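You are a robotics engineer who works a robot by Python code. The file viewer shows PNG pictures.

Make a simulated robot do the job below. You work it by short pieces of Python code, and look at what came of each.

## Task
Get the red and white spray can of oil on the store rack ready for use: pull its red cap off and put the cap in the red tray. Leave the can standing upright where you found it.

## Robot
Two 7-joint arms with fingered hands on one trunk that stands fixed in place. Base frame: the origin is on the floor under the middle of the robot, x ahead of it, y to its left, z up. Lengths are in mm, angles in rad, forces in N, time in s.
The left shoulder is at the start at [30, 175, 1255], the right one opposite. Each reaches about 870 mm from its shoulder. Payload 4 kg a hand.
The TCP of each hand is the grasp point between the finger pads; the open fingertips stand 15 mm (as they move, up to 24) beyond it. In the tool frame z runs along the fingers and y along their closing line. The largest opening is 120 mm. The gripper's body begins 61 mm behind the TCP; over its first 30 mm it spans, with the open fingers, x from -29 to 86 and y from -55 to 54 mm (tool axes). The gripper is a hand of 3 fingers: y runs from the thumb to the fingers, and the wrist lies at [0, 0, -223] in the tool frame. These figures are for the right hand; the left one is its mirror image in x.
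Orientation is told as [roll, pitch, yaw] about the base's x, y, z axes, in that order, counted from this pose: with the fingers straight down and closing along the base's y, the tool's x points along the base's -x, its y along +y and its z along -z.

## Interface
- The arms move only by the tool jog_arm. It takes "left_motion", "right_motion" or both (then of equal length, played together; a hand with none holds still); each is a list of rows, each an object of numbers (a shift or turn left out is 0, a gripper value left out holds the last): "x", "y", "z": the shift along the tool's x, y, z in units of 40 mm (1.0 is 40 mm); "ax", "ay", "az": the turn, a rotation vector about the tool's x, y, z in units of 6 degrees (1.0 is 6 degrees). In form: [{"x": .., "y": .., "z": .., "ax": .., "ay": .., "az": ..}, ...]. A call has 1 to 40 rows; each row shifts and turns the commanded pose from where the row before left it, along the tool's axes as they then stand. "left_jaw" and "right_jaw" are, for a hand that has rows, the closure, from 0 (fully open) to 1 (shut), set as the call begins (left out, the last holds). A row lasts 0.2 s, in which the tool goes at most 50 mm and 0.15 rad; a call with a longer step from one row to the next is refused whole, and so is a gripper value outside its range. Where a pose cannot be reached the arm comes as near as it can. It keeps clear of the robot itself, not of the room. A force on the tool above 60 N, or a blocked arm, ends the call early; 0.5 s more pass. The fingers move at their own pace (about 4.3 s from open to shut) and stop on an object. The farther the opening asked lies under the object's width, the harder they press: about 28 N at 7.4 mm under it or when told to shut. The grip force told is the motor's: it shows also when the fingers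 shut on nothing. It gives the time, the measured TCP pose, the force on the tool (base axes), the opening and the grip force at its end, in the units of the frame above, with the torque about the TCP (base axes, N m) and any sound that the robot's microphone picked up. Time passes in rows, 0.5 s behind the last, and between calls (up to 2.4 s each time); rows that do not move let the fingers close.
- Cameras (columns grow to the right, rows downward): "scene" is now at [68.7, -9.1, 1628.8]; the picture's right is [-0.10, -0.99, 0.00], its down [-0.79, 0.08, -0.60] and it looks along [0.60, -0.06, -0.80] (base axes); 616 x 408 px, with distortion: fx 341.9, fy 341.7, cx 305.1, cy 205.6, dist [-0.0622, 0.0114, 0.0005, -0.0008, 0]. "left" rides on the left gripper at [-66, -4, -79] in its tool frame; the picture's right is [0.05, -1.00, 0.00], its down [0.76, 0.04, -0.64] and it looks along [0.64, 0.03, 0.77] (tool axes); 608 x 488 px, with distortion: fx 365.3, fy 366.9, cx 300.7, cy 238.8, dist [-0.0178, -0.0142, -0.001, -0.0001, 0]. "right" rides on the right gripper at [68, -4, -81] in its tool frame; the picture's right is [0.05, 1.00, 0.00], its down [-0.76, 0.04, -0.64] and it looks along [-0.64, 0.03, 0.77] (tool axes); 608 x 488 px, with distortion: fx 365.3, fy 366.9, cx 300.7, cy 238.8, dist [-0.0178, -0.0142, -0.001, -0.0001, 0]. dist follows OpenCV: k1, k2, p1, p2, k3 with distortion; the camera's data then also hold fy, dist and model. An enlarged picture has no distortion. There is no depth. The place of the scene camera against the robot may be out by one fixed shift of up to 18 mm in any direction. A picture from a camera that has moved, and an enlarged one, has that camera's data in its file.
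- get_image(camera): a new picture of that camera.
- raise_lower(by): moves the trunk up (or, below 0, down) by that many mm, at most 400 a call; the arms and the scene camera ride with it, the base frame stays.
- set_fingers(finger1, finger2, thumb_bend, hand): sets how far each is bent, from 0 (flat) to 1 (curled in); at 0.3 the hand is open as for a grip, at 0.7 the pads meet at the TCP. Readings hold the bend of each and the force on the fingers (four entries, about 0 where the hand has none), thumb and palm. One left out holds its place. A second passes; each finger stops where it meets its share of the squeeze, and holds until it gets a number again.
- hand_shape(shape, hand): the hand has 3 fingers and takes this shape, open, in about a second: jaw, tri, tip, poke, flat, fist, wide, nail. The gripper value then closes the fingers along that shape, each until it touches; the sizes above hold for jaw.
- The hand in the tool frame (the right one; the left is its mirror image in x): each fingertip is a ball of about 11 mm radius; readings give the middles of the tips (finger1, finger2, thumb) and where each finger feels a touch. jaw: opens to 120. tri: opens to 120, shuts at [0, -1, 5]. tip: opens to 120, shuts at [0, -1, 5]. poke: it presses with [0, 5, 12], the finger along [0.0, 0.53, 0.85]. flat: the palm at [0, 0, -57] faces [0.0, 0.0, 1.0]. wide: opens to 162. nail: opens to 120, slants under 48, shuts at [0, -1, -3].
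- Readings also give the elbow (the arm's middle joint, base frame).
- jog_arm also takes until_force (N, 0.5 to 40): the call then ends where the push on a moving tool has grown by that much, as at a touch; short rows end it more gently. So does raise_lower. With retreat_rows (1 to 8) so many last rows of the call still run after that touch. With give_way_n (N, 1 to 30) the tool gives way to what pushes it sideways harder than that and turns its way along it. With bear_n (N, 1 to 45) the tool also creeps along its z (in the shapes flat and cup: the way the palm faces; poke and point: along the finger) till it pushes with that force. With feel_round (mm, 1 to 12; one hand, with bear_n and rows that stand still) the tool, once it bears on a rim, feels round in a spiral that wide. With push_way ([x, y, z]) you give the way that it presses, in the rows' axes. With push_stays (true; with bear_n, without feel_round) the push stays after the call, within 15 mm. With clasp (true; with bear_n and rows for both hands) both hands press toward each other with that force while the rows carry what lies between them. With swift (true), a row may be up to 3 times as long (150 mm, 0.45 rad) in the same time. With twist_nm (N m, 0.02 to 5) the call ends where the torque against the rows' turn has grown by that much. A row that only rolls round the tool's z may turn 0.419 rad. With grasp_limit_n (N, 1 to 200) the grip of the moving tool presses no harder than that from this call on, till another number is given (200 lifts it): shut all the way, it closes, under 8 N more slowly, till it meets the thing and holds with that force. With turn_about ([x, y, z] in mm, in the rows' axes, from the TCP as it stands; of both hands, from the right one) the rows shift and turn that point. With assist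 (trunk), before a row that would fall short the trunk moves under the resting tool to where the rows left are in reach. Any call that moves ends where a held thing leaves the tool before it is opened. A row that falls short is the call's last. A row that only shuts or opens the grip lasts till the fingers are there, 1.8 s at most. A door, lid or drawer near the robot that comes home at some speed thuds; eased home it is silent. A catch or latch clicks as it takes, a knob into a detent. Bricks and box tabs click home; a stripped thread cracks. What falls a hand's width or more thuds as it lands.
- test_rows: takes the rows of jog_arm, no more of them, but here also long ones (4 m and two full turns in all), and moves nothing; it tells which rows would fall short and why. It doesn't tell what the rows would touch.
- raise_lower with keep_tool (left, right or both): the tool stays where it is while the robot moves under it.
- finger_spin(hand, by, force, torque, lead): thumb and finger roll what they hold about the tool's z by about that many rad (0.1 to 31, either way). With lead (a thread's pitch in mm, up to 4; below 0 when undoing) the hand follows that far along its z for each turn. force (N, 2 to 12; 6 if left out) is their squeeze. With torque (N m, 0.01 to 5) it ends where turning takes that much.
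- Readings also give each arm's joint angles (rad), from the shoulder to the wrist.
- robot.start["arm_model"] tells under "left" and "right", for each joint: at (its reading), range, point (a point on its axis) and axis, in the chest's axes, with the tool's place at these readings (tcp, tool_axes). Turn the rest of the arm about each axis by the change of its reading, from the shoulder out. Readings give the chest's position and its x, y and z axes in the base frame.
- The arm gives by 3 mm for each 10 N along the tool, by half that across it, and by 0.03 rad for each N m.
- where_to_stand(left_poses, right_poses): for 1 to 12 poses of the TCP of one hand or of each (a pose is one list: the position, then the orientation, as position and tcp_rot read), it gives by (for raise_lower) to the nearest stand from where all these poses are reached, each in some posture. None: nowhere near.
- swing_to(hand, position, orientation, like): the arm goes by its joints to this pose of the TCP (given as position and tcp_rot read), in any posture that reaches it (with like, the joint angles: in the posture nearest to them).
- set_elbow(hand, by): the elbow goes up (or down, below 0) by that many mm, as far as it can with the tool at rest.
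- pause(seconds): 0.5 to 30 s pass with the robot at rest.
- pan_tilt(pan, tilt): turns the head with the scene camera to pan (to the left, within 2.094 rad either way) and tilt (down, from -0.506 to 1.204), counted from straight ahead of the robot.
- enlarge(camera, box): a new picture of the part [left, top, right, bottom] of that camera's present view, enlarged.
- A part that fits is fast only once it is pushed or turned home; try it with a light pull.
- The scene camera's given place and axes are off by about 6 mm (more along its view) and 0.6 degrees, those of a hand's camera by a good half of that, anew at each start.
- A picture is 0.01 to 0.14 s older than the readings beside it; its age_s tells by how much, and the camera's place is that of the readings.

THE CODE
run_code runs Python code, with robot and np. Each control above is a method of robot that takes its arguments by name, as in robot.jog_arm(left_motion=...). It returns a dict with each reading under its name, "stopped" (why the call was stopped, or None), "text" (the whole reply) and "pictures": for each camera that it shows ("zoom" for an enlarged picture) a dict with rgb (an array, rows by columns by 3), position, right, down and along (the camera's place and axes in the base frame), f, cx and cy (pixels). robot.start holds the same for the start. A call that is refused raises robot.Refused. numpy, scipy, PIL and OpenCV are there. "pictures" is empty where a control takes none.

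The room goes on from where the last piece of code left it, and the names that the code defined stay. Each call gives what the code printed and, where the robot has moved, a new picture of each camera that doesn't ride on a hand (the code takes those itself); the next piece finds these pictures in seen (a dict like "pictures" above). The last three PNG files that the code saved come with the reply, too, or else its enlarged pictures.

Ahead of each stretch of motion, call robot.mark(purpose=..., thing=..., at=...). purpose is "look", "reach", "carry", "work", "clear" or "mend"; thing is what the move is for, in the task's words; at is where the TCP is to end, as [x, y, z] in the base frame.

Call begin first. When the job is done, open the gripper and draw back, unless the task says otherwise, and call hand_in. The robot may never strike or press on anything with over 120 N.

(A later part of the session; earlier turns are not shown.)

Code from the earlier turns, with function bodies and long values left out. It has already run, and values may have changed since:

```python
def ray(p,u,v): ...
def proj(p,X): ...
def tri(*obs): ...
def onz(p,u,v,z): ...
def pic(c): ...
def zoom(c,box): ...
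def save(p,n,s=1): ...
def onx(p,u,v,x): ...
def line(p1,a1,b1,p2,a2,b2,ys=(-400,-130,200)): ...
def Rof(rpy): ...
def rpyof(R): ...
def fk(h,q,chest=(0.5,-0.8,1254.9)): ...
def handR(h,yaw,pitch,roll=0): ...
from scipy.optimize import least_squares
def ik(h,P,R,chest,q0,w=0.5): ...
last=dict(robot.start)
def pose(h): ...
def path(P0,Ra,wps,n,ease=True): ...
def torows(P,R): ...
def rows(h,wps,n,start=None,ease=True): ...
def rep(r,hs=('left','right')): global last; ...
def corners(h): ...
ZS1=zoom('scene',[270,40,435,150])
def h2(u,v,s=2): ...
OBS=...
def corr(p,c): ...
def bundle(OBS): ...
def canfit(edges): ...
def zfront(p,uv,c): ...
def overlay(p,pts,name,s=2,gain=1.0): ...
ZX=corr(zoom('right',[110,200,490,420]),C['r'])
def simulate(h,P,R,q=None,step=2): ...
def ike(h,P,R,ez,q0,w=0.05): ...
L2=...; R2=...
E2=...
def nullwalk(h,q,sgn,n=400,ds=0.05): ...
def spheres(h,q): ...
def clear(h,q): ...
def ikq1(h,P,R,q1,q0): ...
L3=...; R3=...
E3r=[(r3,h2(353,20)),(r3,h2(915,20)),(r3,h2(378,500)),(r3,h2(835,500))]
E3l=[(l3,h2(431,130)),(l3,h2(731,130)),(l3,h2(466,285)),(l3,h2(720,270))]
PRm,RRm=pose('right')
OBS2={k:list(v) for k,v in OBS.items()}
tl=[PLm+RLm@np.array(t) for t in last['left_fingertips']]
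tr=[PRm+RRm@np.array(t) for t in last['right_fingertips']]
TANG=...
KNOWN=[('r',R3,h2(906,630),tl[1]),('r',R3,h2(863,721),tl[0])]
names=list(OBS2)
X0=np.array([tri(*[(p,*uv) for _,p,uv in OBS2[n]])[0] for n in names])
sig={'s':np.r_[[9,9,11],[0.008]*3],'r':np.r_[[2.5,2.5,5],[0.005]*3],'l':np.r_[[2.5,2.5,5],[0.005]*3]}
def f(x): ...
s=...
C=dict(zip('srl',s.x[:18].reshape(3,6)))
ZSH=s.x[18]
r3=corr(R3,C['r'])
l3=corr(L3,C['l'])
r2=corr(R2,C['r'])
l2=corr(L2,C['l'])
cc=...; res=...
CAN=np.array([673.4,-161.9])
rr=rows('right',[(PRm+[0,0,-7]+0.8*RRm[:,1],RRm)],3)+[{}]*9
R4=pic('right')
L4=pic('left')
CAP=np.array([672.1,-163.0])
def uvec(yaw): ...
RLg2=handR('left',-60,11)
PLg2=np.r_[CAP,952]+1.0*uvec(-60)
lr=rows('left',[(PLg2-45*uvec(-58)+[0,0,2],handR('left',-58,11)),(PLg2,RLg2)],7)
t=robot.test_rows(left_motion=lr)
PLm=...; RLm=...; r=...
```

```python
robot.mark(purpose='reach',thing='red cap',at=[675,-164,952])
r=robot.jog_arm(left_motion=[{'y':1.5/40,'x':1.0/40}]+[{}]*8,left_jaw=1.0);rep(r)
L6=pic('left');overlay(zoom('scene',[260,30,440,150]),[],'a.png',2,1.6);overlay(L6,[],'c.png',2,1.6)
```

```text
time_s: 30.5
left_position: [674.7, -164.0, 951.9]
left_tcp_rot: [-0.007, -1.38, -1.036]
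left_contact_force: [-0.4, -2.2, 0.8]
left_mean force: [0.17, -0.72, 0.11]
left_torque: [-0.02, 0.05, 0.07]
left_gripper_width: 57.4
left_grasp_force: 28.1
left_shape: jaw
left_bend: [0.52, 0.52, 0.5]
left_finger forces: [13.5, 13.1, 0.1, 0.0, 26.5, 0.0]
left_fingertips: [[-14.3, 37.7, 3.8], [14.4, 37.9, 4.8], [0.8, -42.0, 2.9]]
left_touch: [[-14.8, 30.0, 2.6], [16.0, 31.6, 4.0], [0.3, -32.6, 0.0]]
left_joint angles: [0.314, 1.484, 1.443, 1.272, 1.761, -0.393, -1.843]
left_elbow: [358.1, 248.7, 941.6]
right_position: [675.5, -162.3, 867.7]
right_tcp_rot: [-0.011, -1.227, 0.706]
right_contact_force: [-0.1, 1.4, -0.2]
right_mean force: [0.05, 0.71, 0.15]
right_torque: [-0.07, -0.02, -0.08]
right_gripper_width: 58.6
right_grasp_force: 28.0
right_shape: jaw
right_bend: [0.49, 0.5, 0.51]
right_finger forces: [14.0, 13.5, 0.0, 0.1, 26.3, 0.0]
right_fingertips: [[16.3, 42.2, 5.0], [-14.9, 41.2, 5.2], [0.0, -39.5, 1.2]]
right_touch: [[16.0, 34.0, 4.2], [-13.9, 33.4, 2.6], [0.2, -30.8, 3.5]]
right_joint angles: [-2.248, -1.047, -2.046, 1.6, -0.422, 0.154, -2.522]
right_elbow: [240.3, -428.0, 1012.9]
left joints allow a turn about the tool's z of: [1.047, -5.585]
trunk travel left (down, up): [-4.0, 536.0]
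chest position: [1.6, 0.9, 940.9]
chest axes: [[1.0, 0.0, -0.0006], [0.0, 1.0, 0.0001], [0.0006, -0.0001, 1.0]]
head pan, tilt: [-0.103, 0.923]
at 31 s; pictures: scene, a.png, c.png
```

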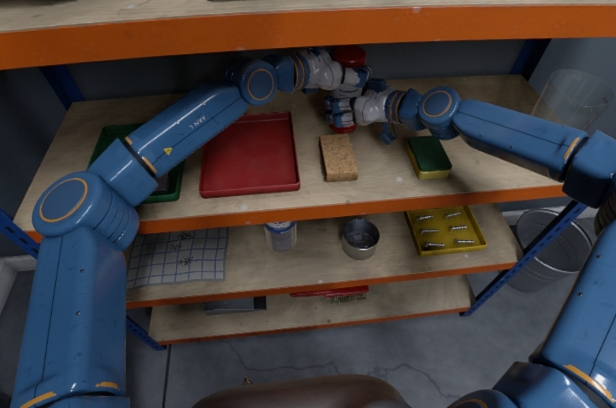

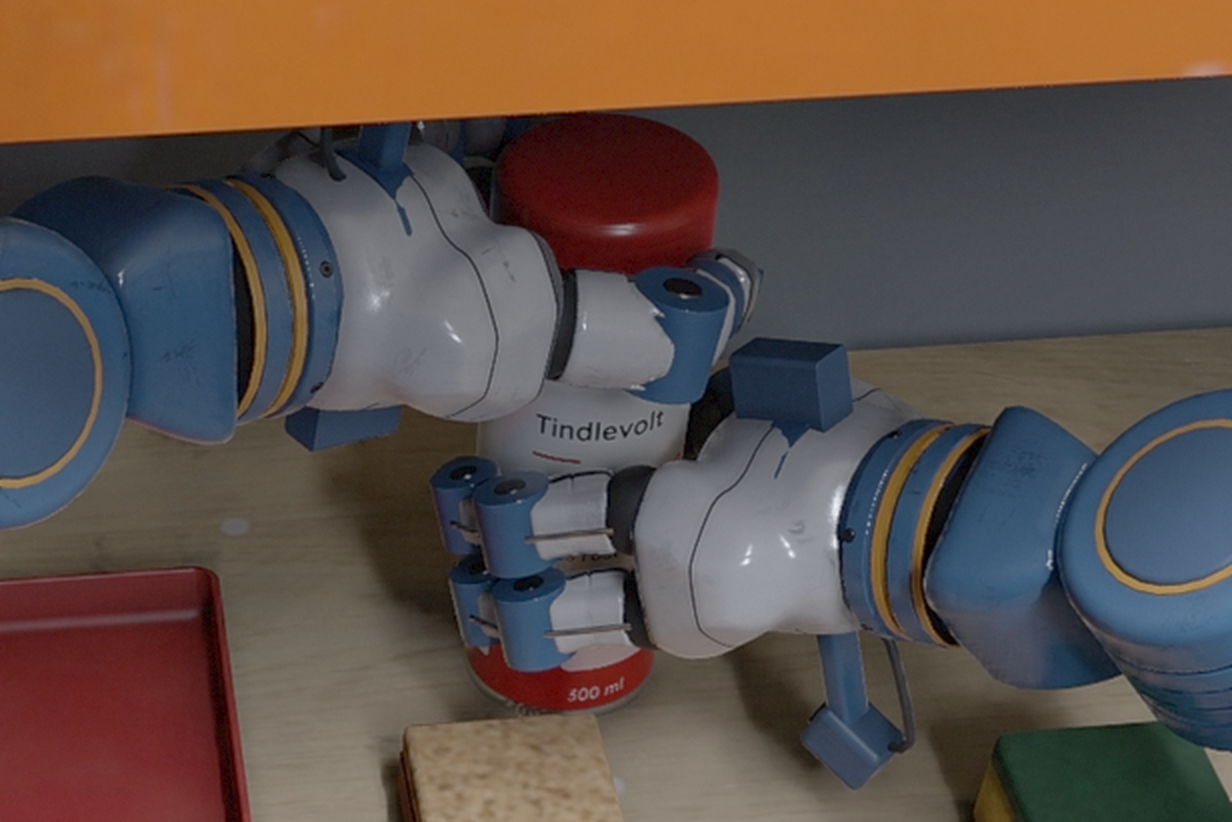

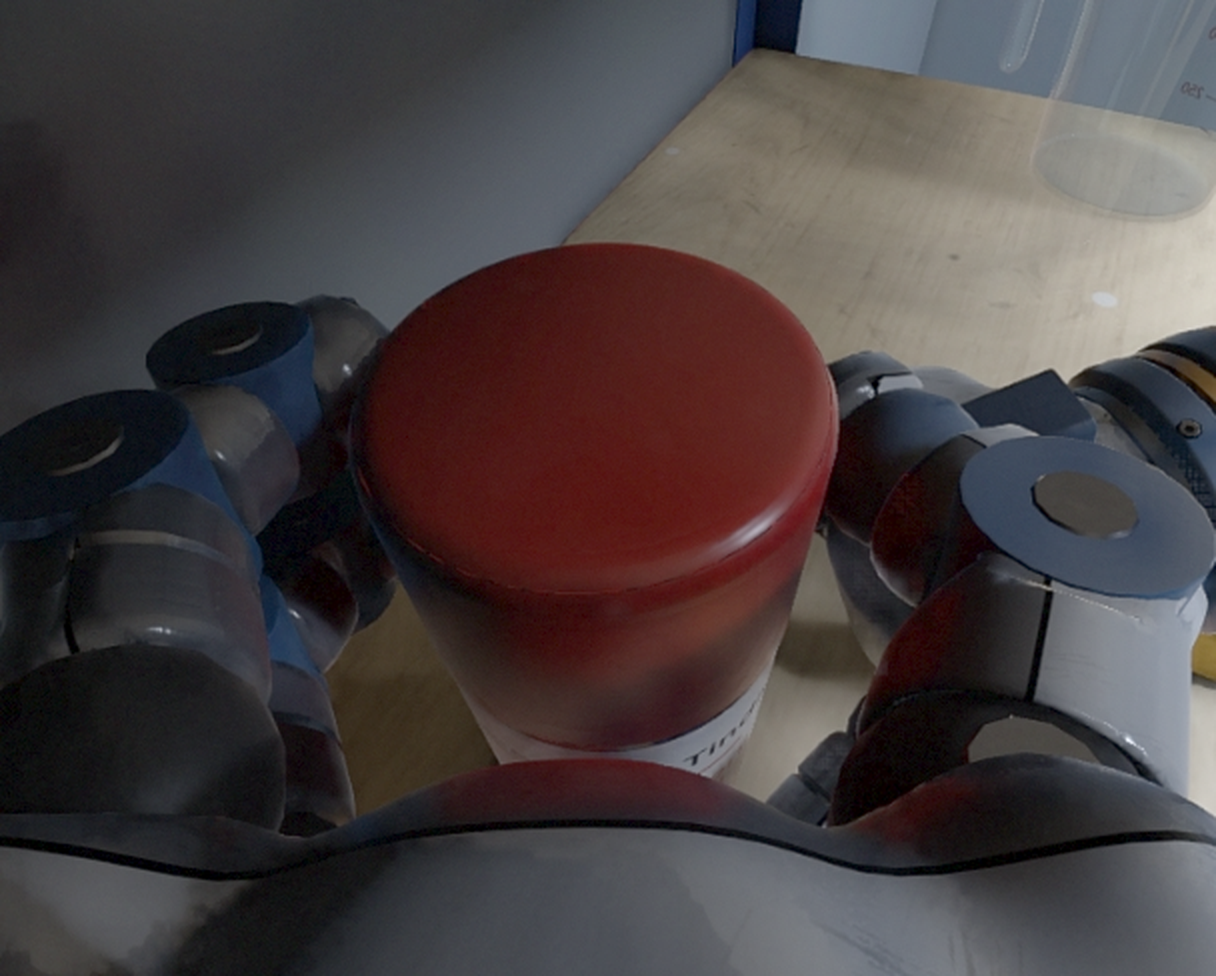

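```python
PLc,RLc=pose('left');PRc,RRc=pose('right')
robot.mark(purpose='work',thing='red cap',at=[float(PLc[0]),float(PLc[1]),float(PLc[2]+47)])
r=robot.jog_arm(left_motion=rows('left',[(PLc+[0,0,18],RLc)],8,ease=False));rep(r)
L7=pic('left');overlay(zoom('scene',[260,30,440,150]),[],'a.png',2,1.6);overlay(L7,[],'c.png',2,1.6)
```

```text
time_s: 32.4
left_position: [673.3, -163.2, 970.5]
left_tcp_rot: [-0.007, -1.381, -1.039]
left_contact_force: [0.3, 0.0, -0.2]
left_torque: [0.02, 0.04, -0.01]
left_gripper_width: 42.4
left_grasp_force: 28.0
left_shape: jaw
left_bend: [0.65, 0.56, 0.55]
left_finger forces: [5.8, 13.5, 0.1, 0.0, 20.9, 4.7]
left_fingertips: [[-15.1, 21.7, 1.2], [15.9, 33.3, 4.4], [0.2, -32.0, 1.2]]
left_touch: [[-11.9, 17.1, -5.1], [18.0, 25.7, -0.1], [4.1, -25.8, -1.1]]
left_joint angles: [0.304, 1.456, 1.459, 1.267, 1.775, -0.417, -1.834]
left_elbow: [356.0, 249.9, 949.5]
right_position: [675.5, -162.9, 867.3]
right_tcp_rot: [-0.003, -1.226, 0.7]
right_contact_force: [0.1, -1.6, -0.1]
right_torque: [-0.02, 0.0, 0.03]
right_gripper_width: 58.6
right_grasp_force: 27.7
right_shape: jaw
right_bend: [0.49, 0.5, 0.51]
right_finger forces: [13.9, 12.8, 0.1, 0.0, 27.7, 0.0]
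right_fingertips: [[15.1, 42.2, 4.9], [-15.6, 39.8, 4.7], [0.3, -39.6, 2.6]]
right_touch: [[15.2, 34.9, 4.2], [-14.3, 32.5, 2.0], [0.0, -30.9, 3.0]]
right_joint angles: [-2.246, -1.051, -2.042, 1.599, -0.422, 0.161, -2.524]
right_elbow: [240.7, -429.8, 1012.4]
left joints allow a turn about the tool's z of: [1.047, -5.585]
trunk travel left (down, up): [-4.0, 536.0]
chest position: [1.6, 0.9, 940.9]
chest axes: [[1.0, 0.0, -0.0006], [0.0, 1.0, 0.0001], [0.0006, -0.0001, 1.0]]
head pan, tilt: [-0.103, 0.923]
heard: pop
at 32 s; pictures: scene, a.png, c.png
```

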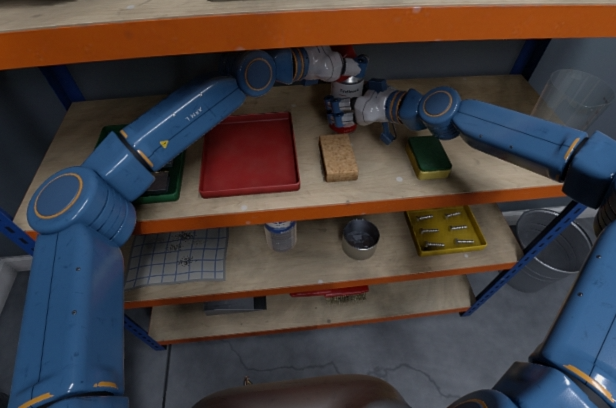

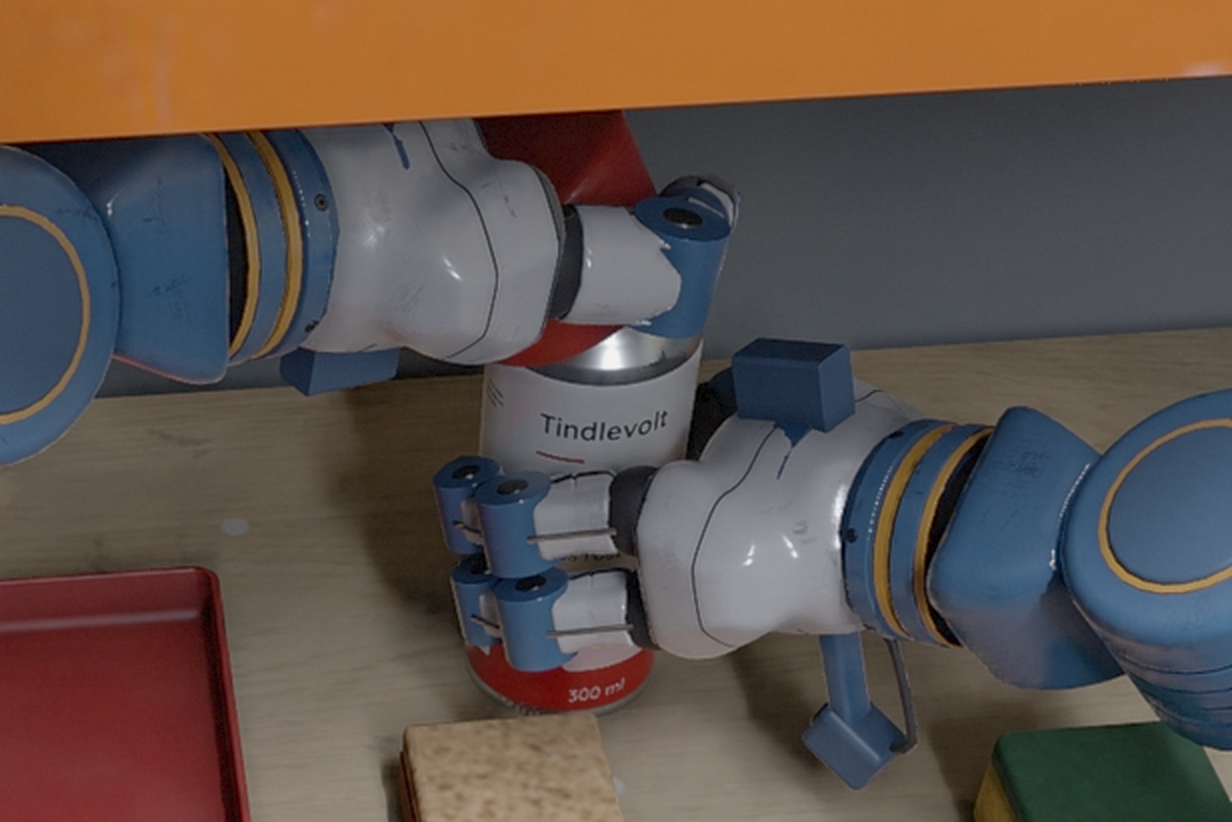

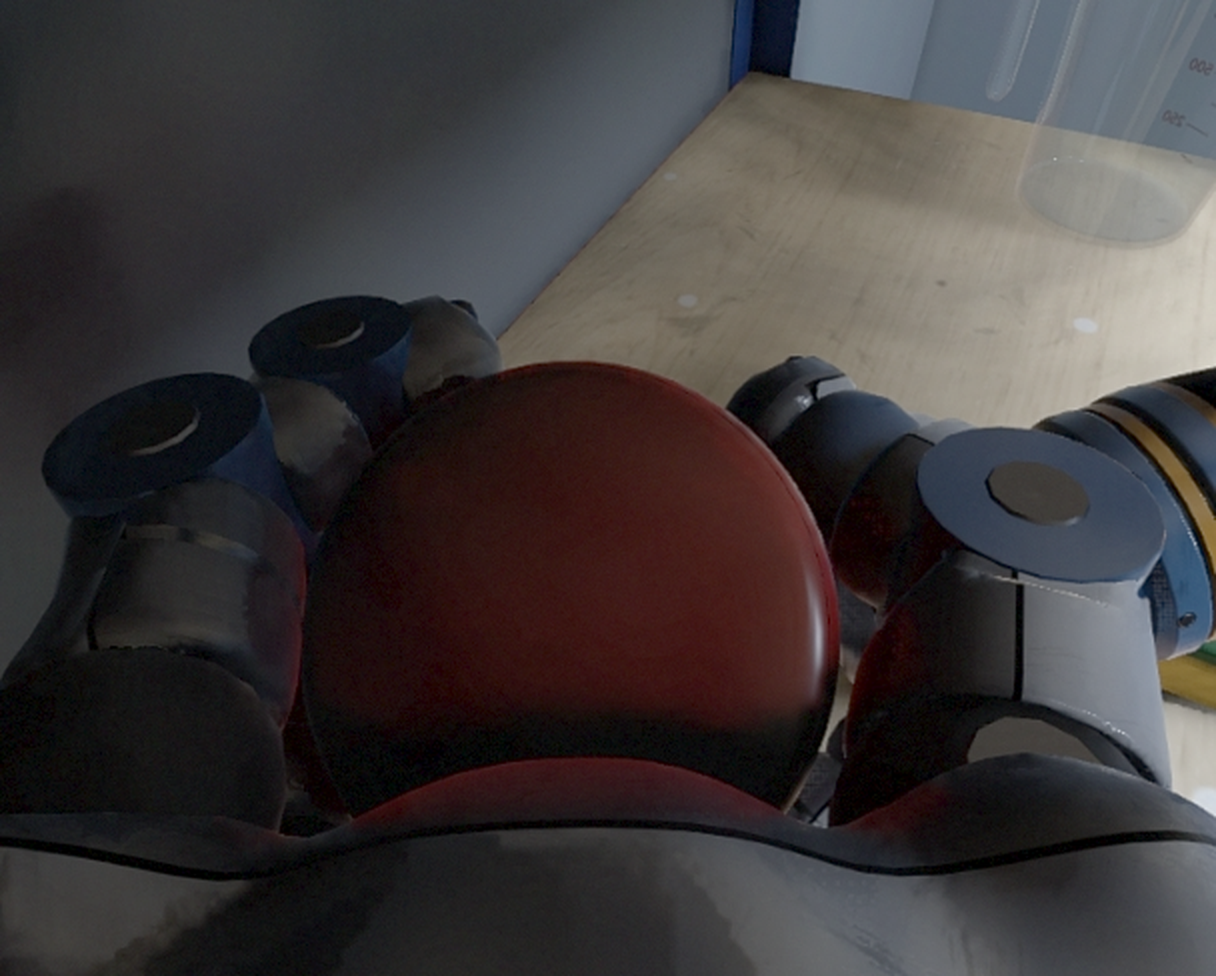

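```python
PLm,RLm=pose('left');l7=corr(L7,C['l']);z7=corr(zoom('scene',[260,30,440,150]),C['s'])
def capring(c,a,h,rad,n=90):
    e1=np.cross(a,[0,1,0]);e1/=np.linalg.norm(e1);e2=np.cross(a,e1);t=np.linspace(0,2*np.pi,n)
    return c+a*h+rad*(np.outer(np.cos(t),e1)+np.outer(np.sin(t),e2))
def planerad(p,uv,c,a):
    o,d=ray(p,*uv);X=o+d*((c-o)@a)/(d@a);return np.linalg.norm(X-c)
top=[(565,360),(700,397),(800,492),(838,630),(820,750),(785,812),(345,810),(305,700),(310,570),(400,430),(480,378)]
def fcap(x):
    c=x[:3];a=np.r_[x[3:5],1];a/=np.linalg.norm(a)
    res=[planerad(l7,h2(*uv),c+42*a,a)-31 for uv in top]
    res+=[planerad(z7,h2(*uv),c,a)-32 for uv in((500,362),(535,367),(575,358),(620,328))]
    for uv in((621,112),(655,190)):
        o,d=ray(z7,*h2(*uv));n=np.cross(d,a);n/=np.linalg.norm(n);res.append(abs((c-o)@n)-31.7)
    return res
s=least_squares(fcap,[668,-155,950,-.2,.4]);cC=s.x[:3];aC=np.r_[s.x[3:5],1];aC/=np.linalg.norm(aC)
print(cC,aC,np.degrees(np.arccos(aC[2])),s.fun)
cT=RLm.T@(cC-PLm);aT=RLm.T@aC;print('tool',cT,aT)
rg_=capring(cC,aC,0,32);print('rim low',rg_[rg_[:,2].argmin()],'high',rg_[rg_[:,2].argmax()])
overlay(z7,[('',X) for X in capring(cC,aC,0,32,30)]+[('n',np.r_[CAP,968])],'a.png',2,1.6)
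overlay(pic('right'),[],'b.png',1,1.8)
```

```text
[ 670.19 -149.13  943.25] [-0.2   0.42  0.88] 27.975978976130456 [ 1.21  0.54  0.44 -0.13  0.17  0.18  1.3   0.7   0.72  0.53  1.07  0.97  1.39  1.28 -0.14 -0.32  0.79]
tool [29.35  4.4  -8.34] [-0.78  0.03 -0.63]
rim low [ 657.57 -123.85  928.24] high [ 681.79 -174.9   958.25]
at 32 s; pictures: a.png, b.png
```

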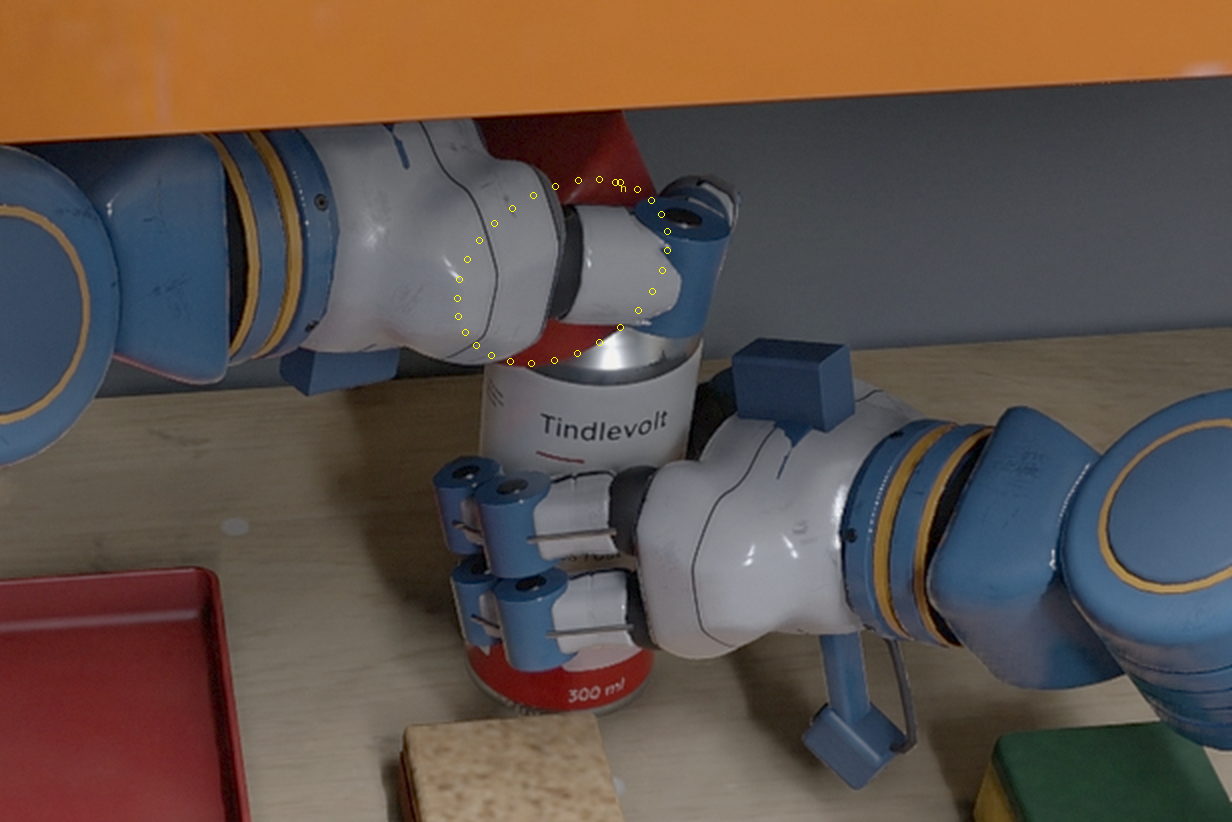

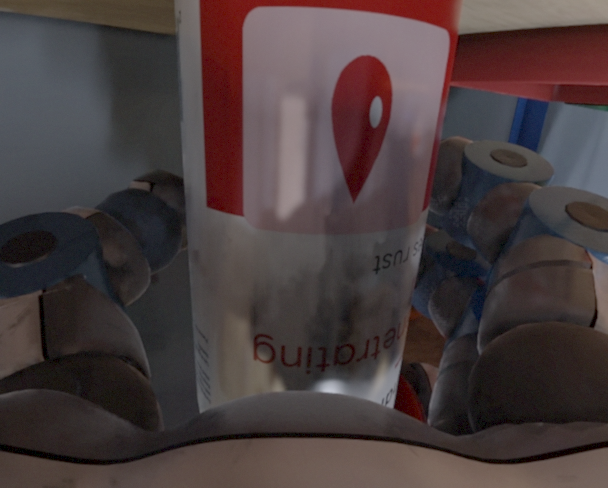

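```python
RLt=handR('left',-48,33)
off=RLt@cT;PLt=np.array([598-off[0],43-off[1],850])
ring=capring(PLt+off,RLt@aT,0,32);print('target',PLt,'axis',RLt@aT,'rim z',ring[:,2].min(),ring[:,2].max(),'tips',[(PLt+RLt@np.array(t))[2]-11 for t in last['left_fingertips']])
Pup=PLm+[0,0,25]
lr=rows('left',[(Pup,RLm)],4,ease=False)+rows('left',[(Pup-45*uvec(-62),RLm),(Pup-115*uvec(-66)+[0,0,-22],handR('left',-56,16)),(PLt+[3,-8,35],handR('left',-49,30)),(PLt,RLt)],14,start=(Pup,RLm))
t=robot.test_rows(left_motion=lr);print(t['text'])
if 'every row is in reach' in t['text']:
    robot.mark(purpose='carry',thing='red cap to the red tray',at=[float(PLt[0]),float(PLt[1]),828])
    r=robot.jog_arm(left_motion=lr);rep(r)
    L8=pic('left');Z8=zoom('scene',[170,30,440,210]);overlay(Z8,[],'a.png',2,1.4);overlay(L8,[],'c.png',2,1.4)
```

```text
target [610.11  22.98 850.  ] axis [-0.04  0.1   0.99] rim z 826.5291084885855 833.3329792425557 tips [np.float64(851.0103587339579), np.float64(823.2687262156016), np.float64(838.1786990443928)]
every row is in reach
left fingertips at the last pose, as now bent (base frame): [[634.0, 31.0, 862.0], [632.0, 49.0, 834.0], [589.0, 1.0, 849.0]]
time_s: 36.5
left_position: [609.6, 23.2, 850.6]
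left_tcp_rot: [0.007, -0.99, -0.849]
left_contact_force: [0.6, 0.0, -0.1]
left_torque: [0.0, -0.01, -0.02]
left_gripper_width: 41.9
left_grasp_force: 28.5
left_shape: jaw
left_bend: [0.66, 0.56, 0.55]
left_finger forces: [7.9, 12.9, 0.1, 0.0, 19.5, 5.0]
left_fingertips: [[-15.9, 21.0, 1.1], [15.0, 32.8, 4.3], [0.2, -32.0, 1.2]]
left_touch: [[-12.4, 17.3, -4.5], [18.2, 26.1, -0.1], [4.6, -25.1, -1.3]]
left_joint angles: [0.737, 1.115, 1.22, 1.787, 1.56, -0.461, -1.342]
left_elbow: [276.3, 392.6, 1003.6]
right_position: [675.5, -162.7, 867.4]
right_tcp_rot: [-0.003, -1.226, 0.7]
right_contact_force: [0.1, 0.1, 0.0]
right_torque: [-0.01, 0.04, 0.01]
right_gripper_width: 58.6
right_grasp_force: 27.9
right_shape: jaw
right_bend: [0.49, 0.5, 0.51]
right_finger forces: [14.0, 12.9, 0.0, 0.0, 27.5, 0.1]
right_fingertips: [[15.1, 42.2, 4.9], [-15.6, 39.8, 4.7], [0.3, -39.6, 2.6]]
right_touch: [[15.0, 34.1, 4.2], [-14.1, 32.8, 1.8], [-0.3, -31.7, 4.3]]
right_joint angles: [-2.246, -1.051, -2.042, 1.599, -0.422, 0.159, -2.524]
right_elbow: [240.7, -429.8, 1012.4]
left joints allow a turn about the tool's z of: [1.571, -4.363]
trunk travel left (down, up): [-4.0, 536.0]
chest position: [1.6, 0.9, 940.9]
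chest axes: [[1.0, 0.0, -0.0006], [0.0, 1.0, 0.0001], [0.0006, -0.0001, 1.0]]
head pan, tilt: [-0.103, 0.923]
at 36 s; pictures: scene, a.png, c.png
```

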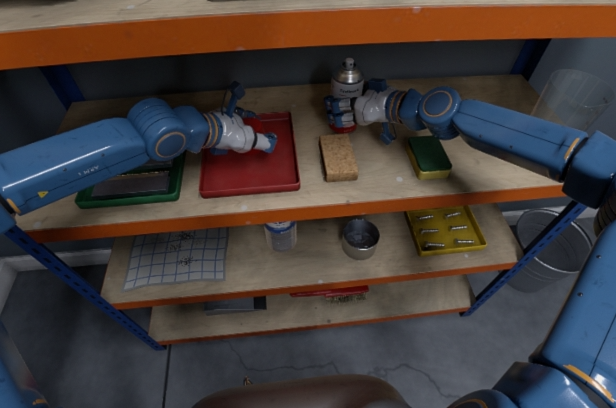

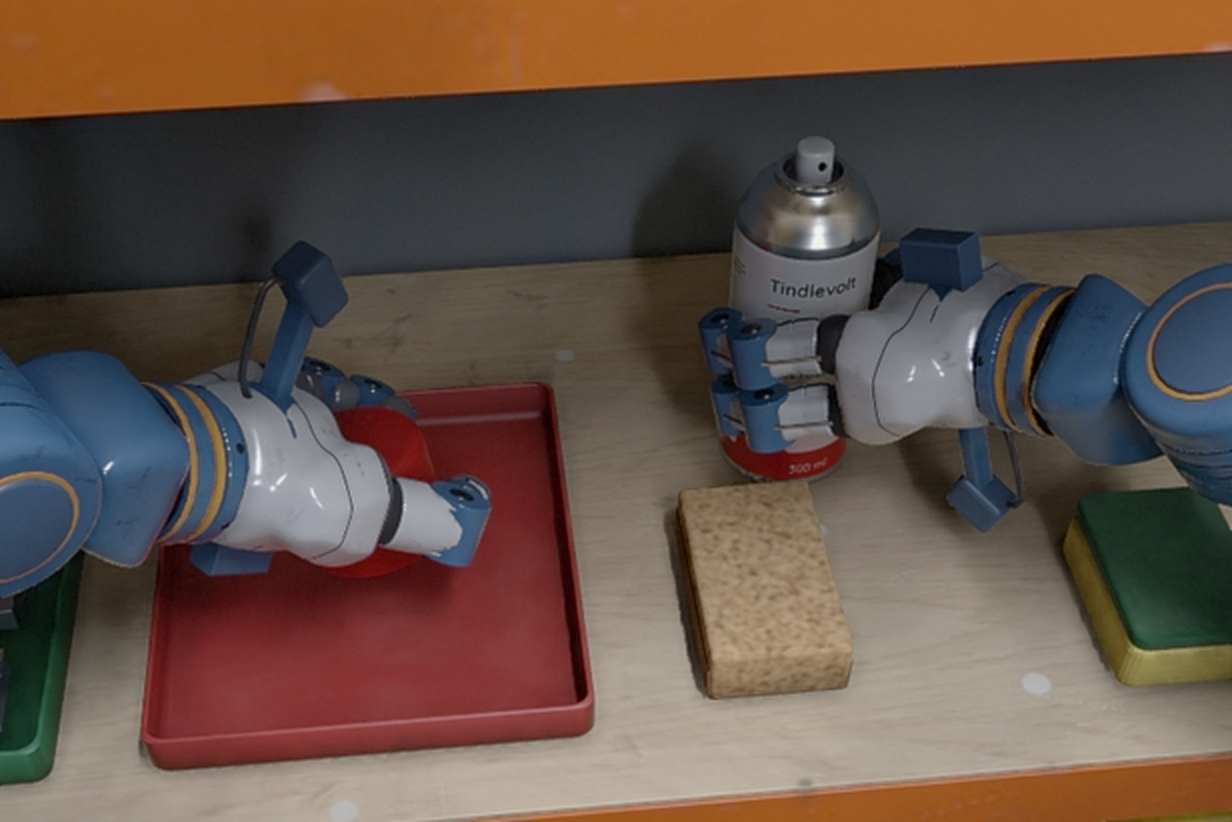

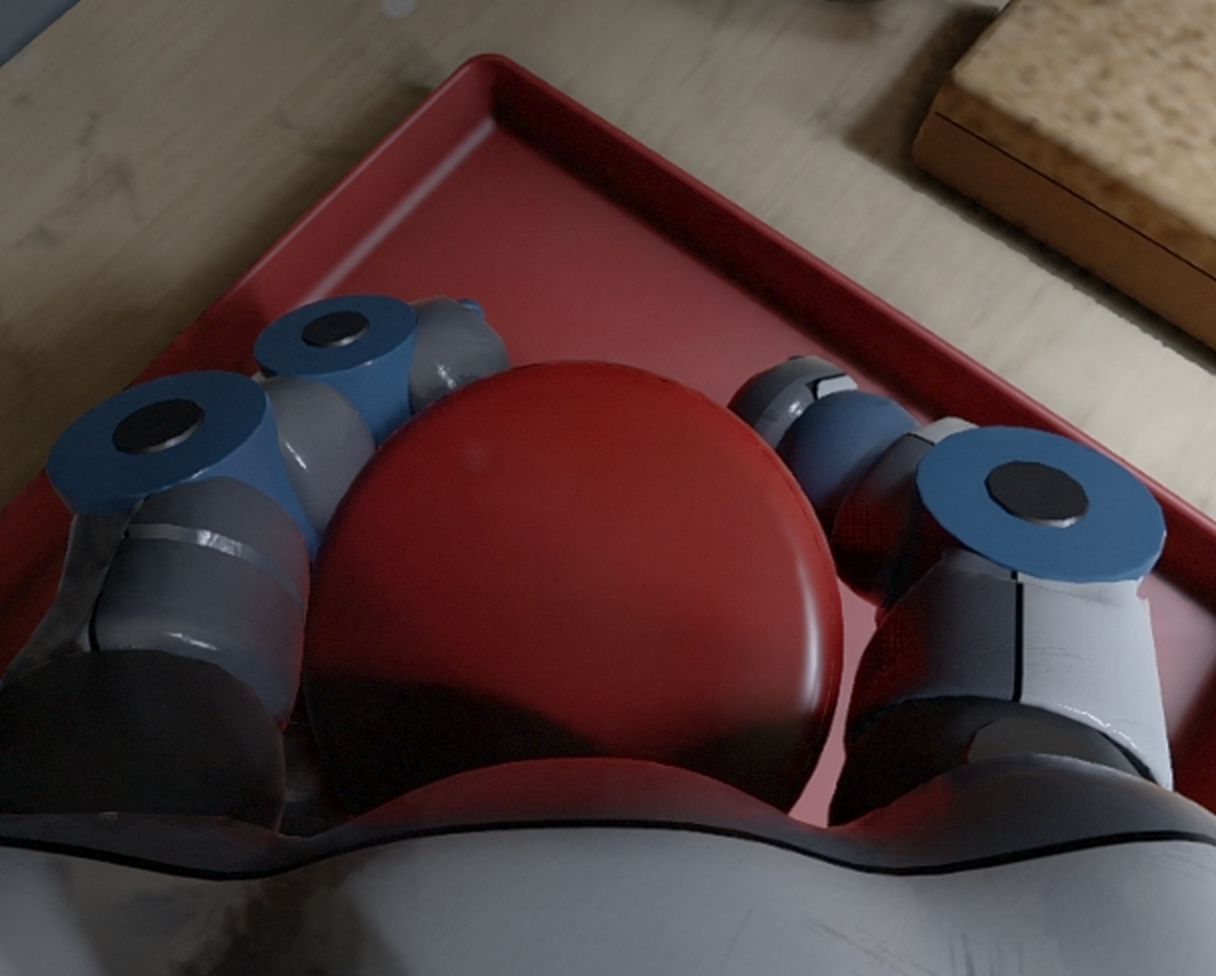

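```python
PLm,RLm=pose('left')
lr=rows('left',[(PLm+[0,0,-15],RLm)],3,ease=False)+rows('left',[(PLm+[0,0,-14],RLm)],7,ease=False)+rows('left',[(PLm+[0,0,1.5],RLm)],1,ease=False)
r=robot.jog_arm(left_motion=lr,until_force=2.5,retreat_rows=1);rep(r)
overlay(zoom('scene',[170,30,440,210]),[],'a.png',2,1.4);overlay(pic('left'),[],'c.png',1,1.4)
```

```text
time_s: 39.4
left_position: [610.3, 25.1, 829.3]
left_tcp_rot: [0.007, -0.992, -0.849]
left_contact_force: [-0.1, 1.0, -0.2]
left_torque: [0.03, 0.02, -0.02]
left_gripper_width: 41.1
left_grasp_force: 27.7
left_shape: jaw
left_bend: [0.67, 0.56, 0.55]
left_finger forces: [9.2, 13.6, 0.0, 0.0, 19.1, 6.1]
left_fingertips: [[-15.1, 21.4, 0.3], [15.4, 32.4, 5.0], [0.2, -32.0, 1.2]]
left_touch: [[-11.4, 15.6, -4.9], [16.4, 27.0, 1.2], [3.4, -25.3, -1.1]]
left_joint angles: [0.744, 1.157, 1.194, 1.791, 1.487, -0.442, -1.312]
left_elbow: [278.0, 389.0, 990.5]
right_position: [675.5, -162.6, 867.4]
right_tcp_rot: [-0.005, -1.228, 0.702]
right_contact_force: [-1.2, -0.3, -0.4]
right_torque: [0.0, 0.07, -0.01]
right_gripper_width: 58.4
right_grasp_force: 28.5
right_shape: jaw
right_bend: [0.49, 0.51, 0.51]
right_finger forces: [13.5, 12.5, 0.1, 0.1, 26.0, 0.1]
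right_fingertips: [[15.1, 42.2, 4.9], [-15.6, 39.8, 4.7], [0.2, -39.5, 3.2]]
right_touch: [[15.3, 34.0, 3.9], [-14.3, 32.7, 1.8], [-0.2, -30.9, 3.4]]
right_joint angles: [-2.246, -1.056, -2.044, 1.599, -0.424, 0.157, -2.525]
right_elbow: [240.6, -428.9, 1010.9]
left joints allow a turn about the tool's z of: [1.745, -4.712]
a touch in row 9; it went on from row 11
trunk travel left (down, up): [-4.0, 536.0]
chest position: [1.0, -0.2, 941.2]
chest axes: [[1.0, 0.0, -0.0006], [0.0, 1.0, 0.0], [0.0006, 0.0, 1.0]]
head pan, tilt: [-0.103, 0.923]
at 39 s; pictures: scene, a.png, c.png
```

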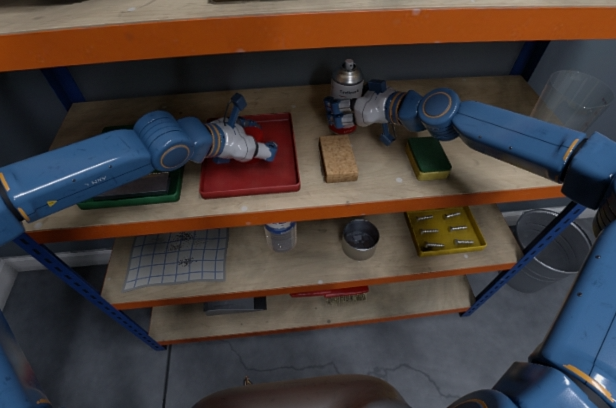

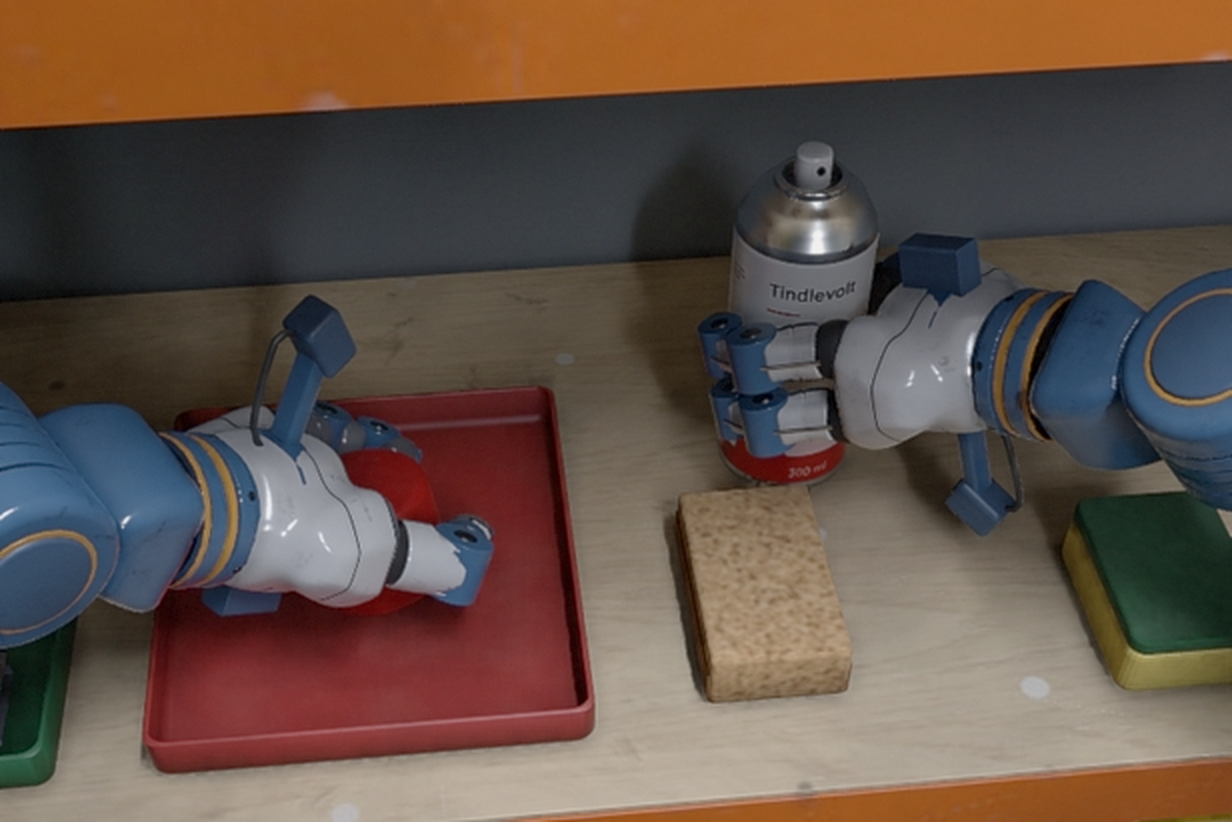

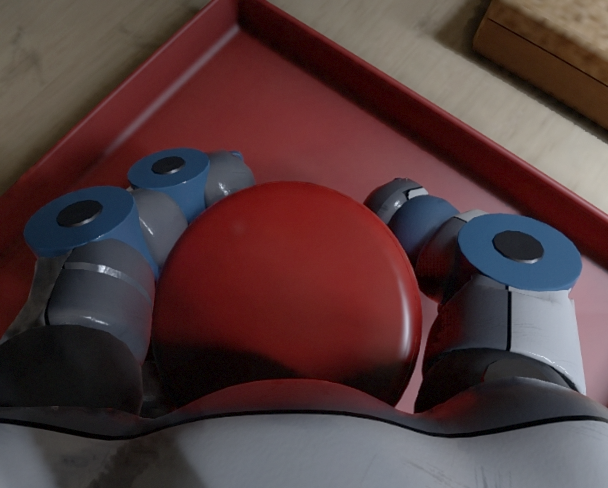

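```python
robot.mark(purpose='clear',thing='red cap and spray can',at=[610,25,829])
r=robot.jog_arm(left_motion=[{}]*10,right_motion=[{}]*10,left_jaw=0.2,right_jaw=0.16);rep(r)
overlay(zoom('scene',[170,30,440,210]),[],'a.png',2,1.4);overlay(pic('left'),[],'c.png',1,1.4);overlay(pic('right'),[],'b.png',1,1.6)
```

```text
time_s: 42.7
left_position: [610.3, 25.1, 829.4]
left_tcp_rot: [0.007, -0.992, -0.849]
left_contact_force: [-0.6, 0.2, 0.1]
left_mean force: [-0.09, 0.04, -0.18]
left_torque: [0.01, 0.02, 0.04]
left_gripper_width: 96.9
left_grasp_force: 0.1
left_shape: jaw
left_bend: [0.38, 0.38, 0.38]
left_finger forces: [0.0, 0.1, 0.1, 0.1, 0.0, 0.0]
left_fingertips: [[-15.3, 58.2, 5.2], [15.4, 57.7, 5.8], [0.3, -60.0, 3.0]]
left_joint angles: [0.744, 1.157, 1.194, 1.791, 1.487, -0.442, -1.312]
left_elbow: [278.0, 389.0, 990.5]
right_position: [675.4, -162.7, 867.7]
right_tcp_rot: [-0.007, -1.228, 0.704]
right_contact_force: [0.2, 0.9, 0.0]
right_mean force: [-0.12, 0.13, -0.24]
right_torque: [-0.03, 0.02, 0.01]
right_gripper_width: 101.9
right_grasp_force: 0.0
right_shape: jaw
right_bend: [0.36, 0.37, 0.36]
right_finger forces: [0.1, 0.1, 0.0, 0.0, 0.0, 0.0]
right_fingertips: [[15.0, 60.2, 5.0], [-14.9, 59.5, 5.0], [0.2, -62.9, 4.4]]
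right_joint angles: [-2.244, -1.056, -2.042, 1.599, -0.424, 0.157, -2.527]
right_elbow: [241.2, -427.6, 1008.9]
left joints allow a turn about the tool's z of: [1.745, -4.712]
right joints allow a turn about the tool's z of: [5.76, -1.047]
trunk travel left (down, up): [-4.0, 536.0]
chest position: [0.9, -0.2, 941.2]
chest axes: [[1.0, 0.0, -0.0005], [0.0, 1.0, 0.0], [0.0005, 0.0, 1.0]]
head pan, tilt: [-0.103, 0.923]
at 43 s; pictures: scene, a.png, c.png, b.png
```

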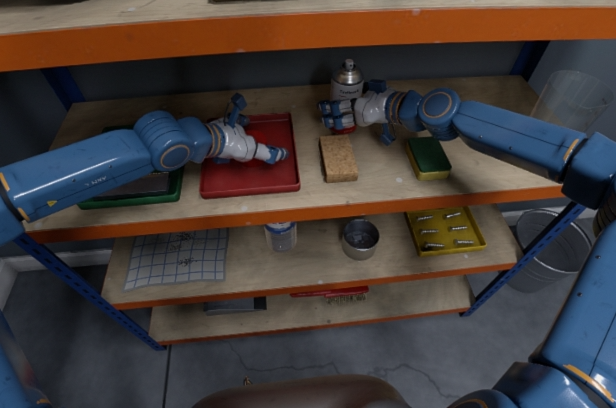

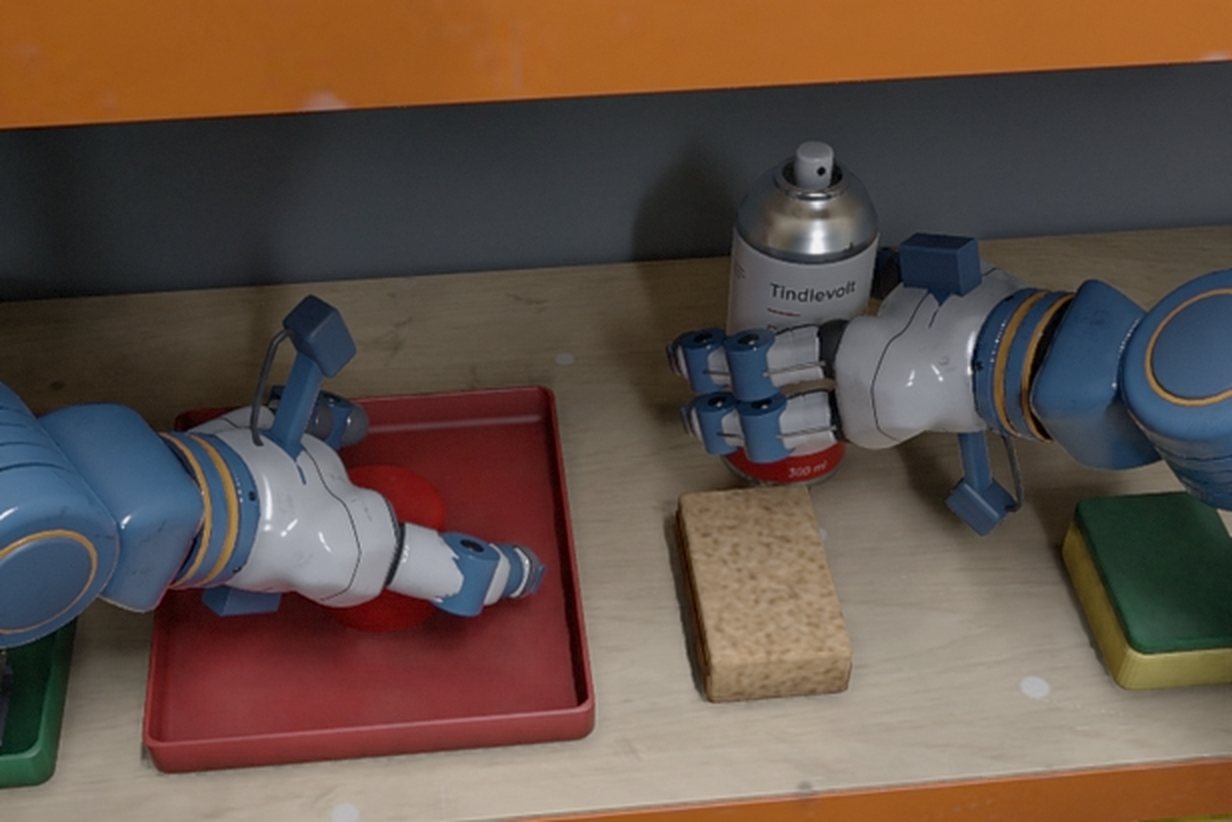

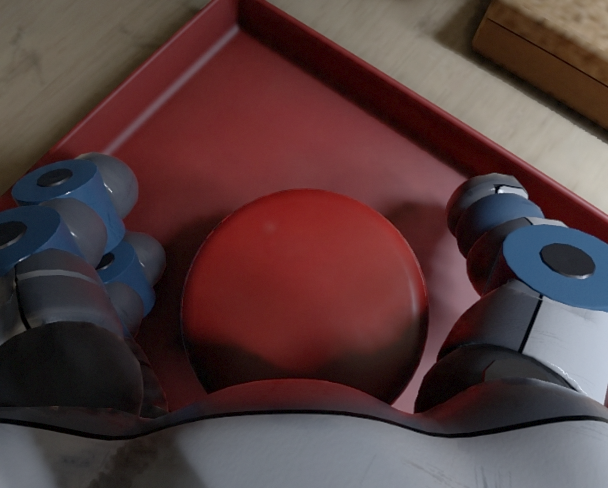

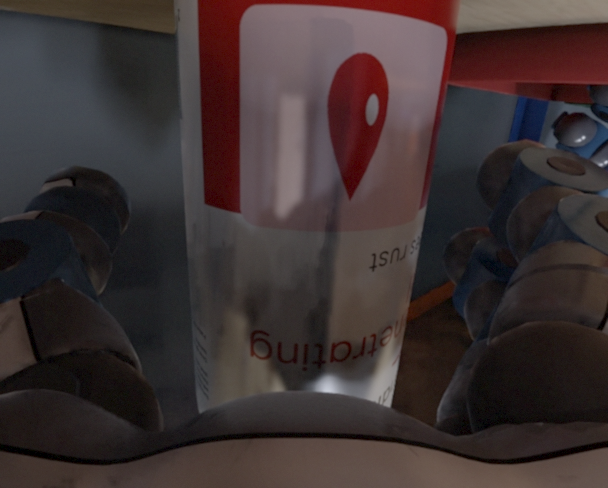

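```python
PLm,RLm=pose('left');PRm,RRm=pose('right')
lr=rows('left',[(PLm-60*RLm[:,2]+[0,0,15],RLm),((430,205,930),handR('left',-48,25))],13)
rr=rows('right',[(PRm-25*uvec(40)+[0,0,30],RRm),(PRm-110*uvec(40)+[0,0,58],RRm),((430,-335,945),handR('right',40,22,180))],13)
t=robot.test_rows(left_motion=lr,right_motion=rr);print(t['text'])
if 'every row is in reach' in t['text']:
    robot.mark(purpose='clear',thing='red cap and spray can',at=[430,205,930])
    r=robot.jog_arm(left_motion=lr,right_motion=rr);rep(r)
    overlay(pic('scene'),[],'a.png',2,1.0)
    ring=[('',np.r_[CAN+32*np.array([np.cos(a),np.sin(a)]),z]) for z in(799,926) for a in np.linspace(0,2*np.pi,20)]
    overlay(corr(zoom('scene',[170,30,440,210]),C['s']),ring,'b.png',2,1.4);overlay(pic('right'),[],'c.png',1,1.4)
```

```text
every row is in reach
left fingertips at the last pose, as now bent (base frame): [[481.0, 234.0, 941.0], [472.0, 243.0, 914.0], [388.0, 160.0, 928.0]]
right fingertips at the last pose, as now bent (base frame): [[389.0, -287.0, 929.0], [398.0, -280.0, 956.0], [471.0, -378.0, 943.0]]
time_s: 45.8
left_position: [430.0, 202.8, 929.7]
left_tcp_rot: [-0.001, -1.134, -0.836]
left_contact_force: [0.3, -0.7, -0.2]
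left_torque: [0.03, 0.02, 0.0]
left_gripper_width: 96.9
left_grasp_force: 0.0
left_shape: jaw
left_bend: [0.38, 0.38, 0.38]
left_finger forces: [0.0, 0.0, 0.1, 0.0, 0.0, 0.0]
left_fingertips: [[-15.3, 58.2, 5.2], [15.4, 57.7, 5.8], [0.3, -60.0, 3.0]]
left_joint angles: [1.667, 1.194, 1.869, 2.297, 2.04, -0.637, -1.864]
left_elbow: [32.7, 508.2, 960.3]
right_position: [427.8, -330.9, 944.4]
right_tcp_rot: [-0.001, -1.181, 0.691]
right_contact_force: [0.9, 0.3, -0.3]
right_torque: [0.01, -0.01, 0.04]
right_gripper_width: 101.9
right_grasp_force: 0.0
right_shape: jaw
right_bend: [0.36, 0.37, 0.36]
right_finger forces: [0.0, 0.1, 0.0, 0.0, 0.0, 0.0]
right_fingertips: [[15.0, 60.2, 5.0], [-14.9, 59.5, 5.0], [0.2, -62.9, 4.4]]
right_joint angles: [-1.178, -0.951, -1.349, 2.093, -0.328, 0.578, -2.639]
right_elbow: [-38.5, -486.3, 1041.9]
left joints allow a turn about the tool's z of: [1.222, -5.585]
right joints allow a turn about the tool's z of: [6.283, -0.873]
trunk travel left (down, up): [-4.0, 536.0]
chest position: [1.7, -0.3, 943.2]
chest axes: [[1.0, 0.0, -0.0004], [0.0, 1.0, 0.0002], [0.0004, -0.0002, 1.0]]
head pan, tilt: [-0.103, 0.923]
at 46 s; pictures: scene, a.png, b.png, c.png
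```

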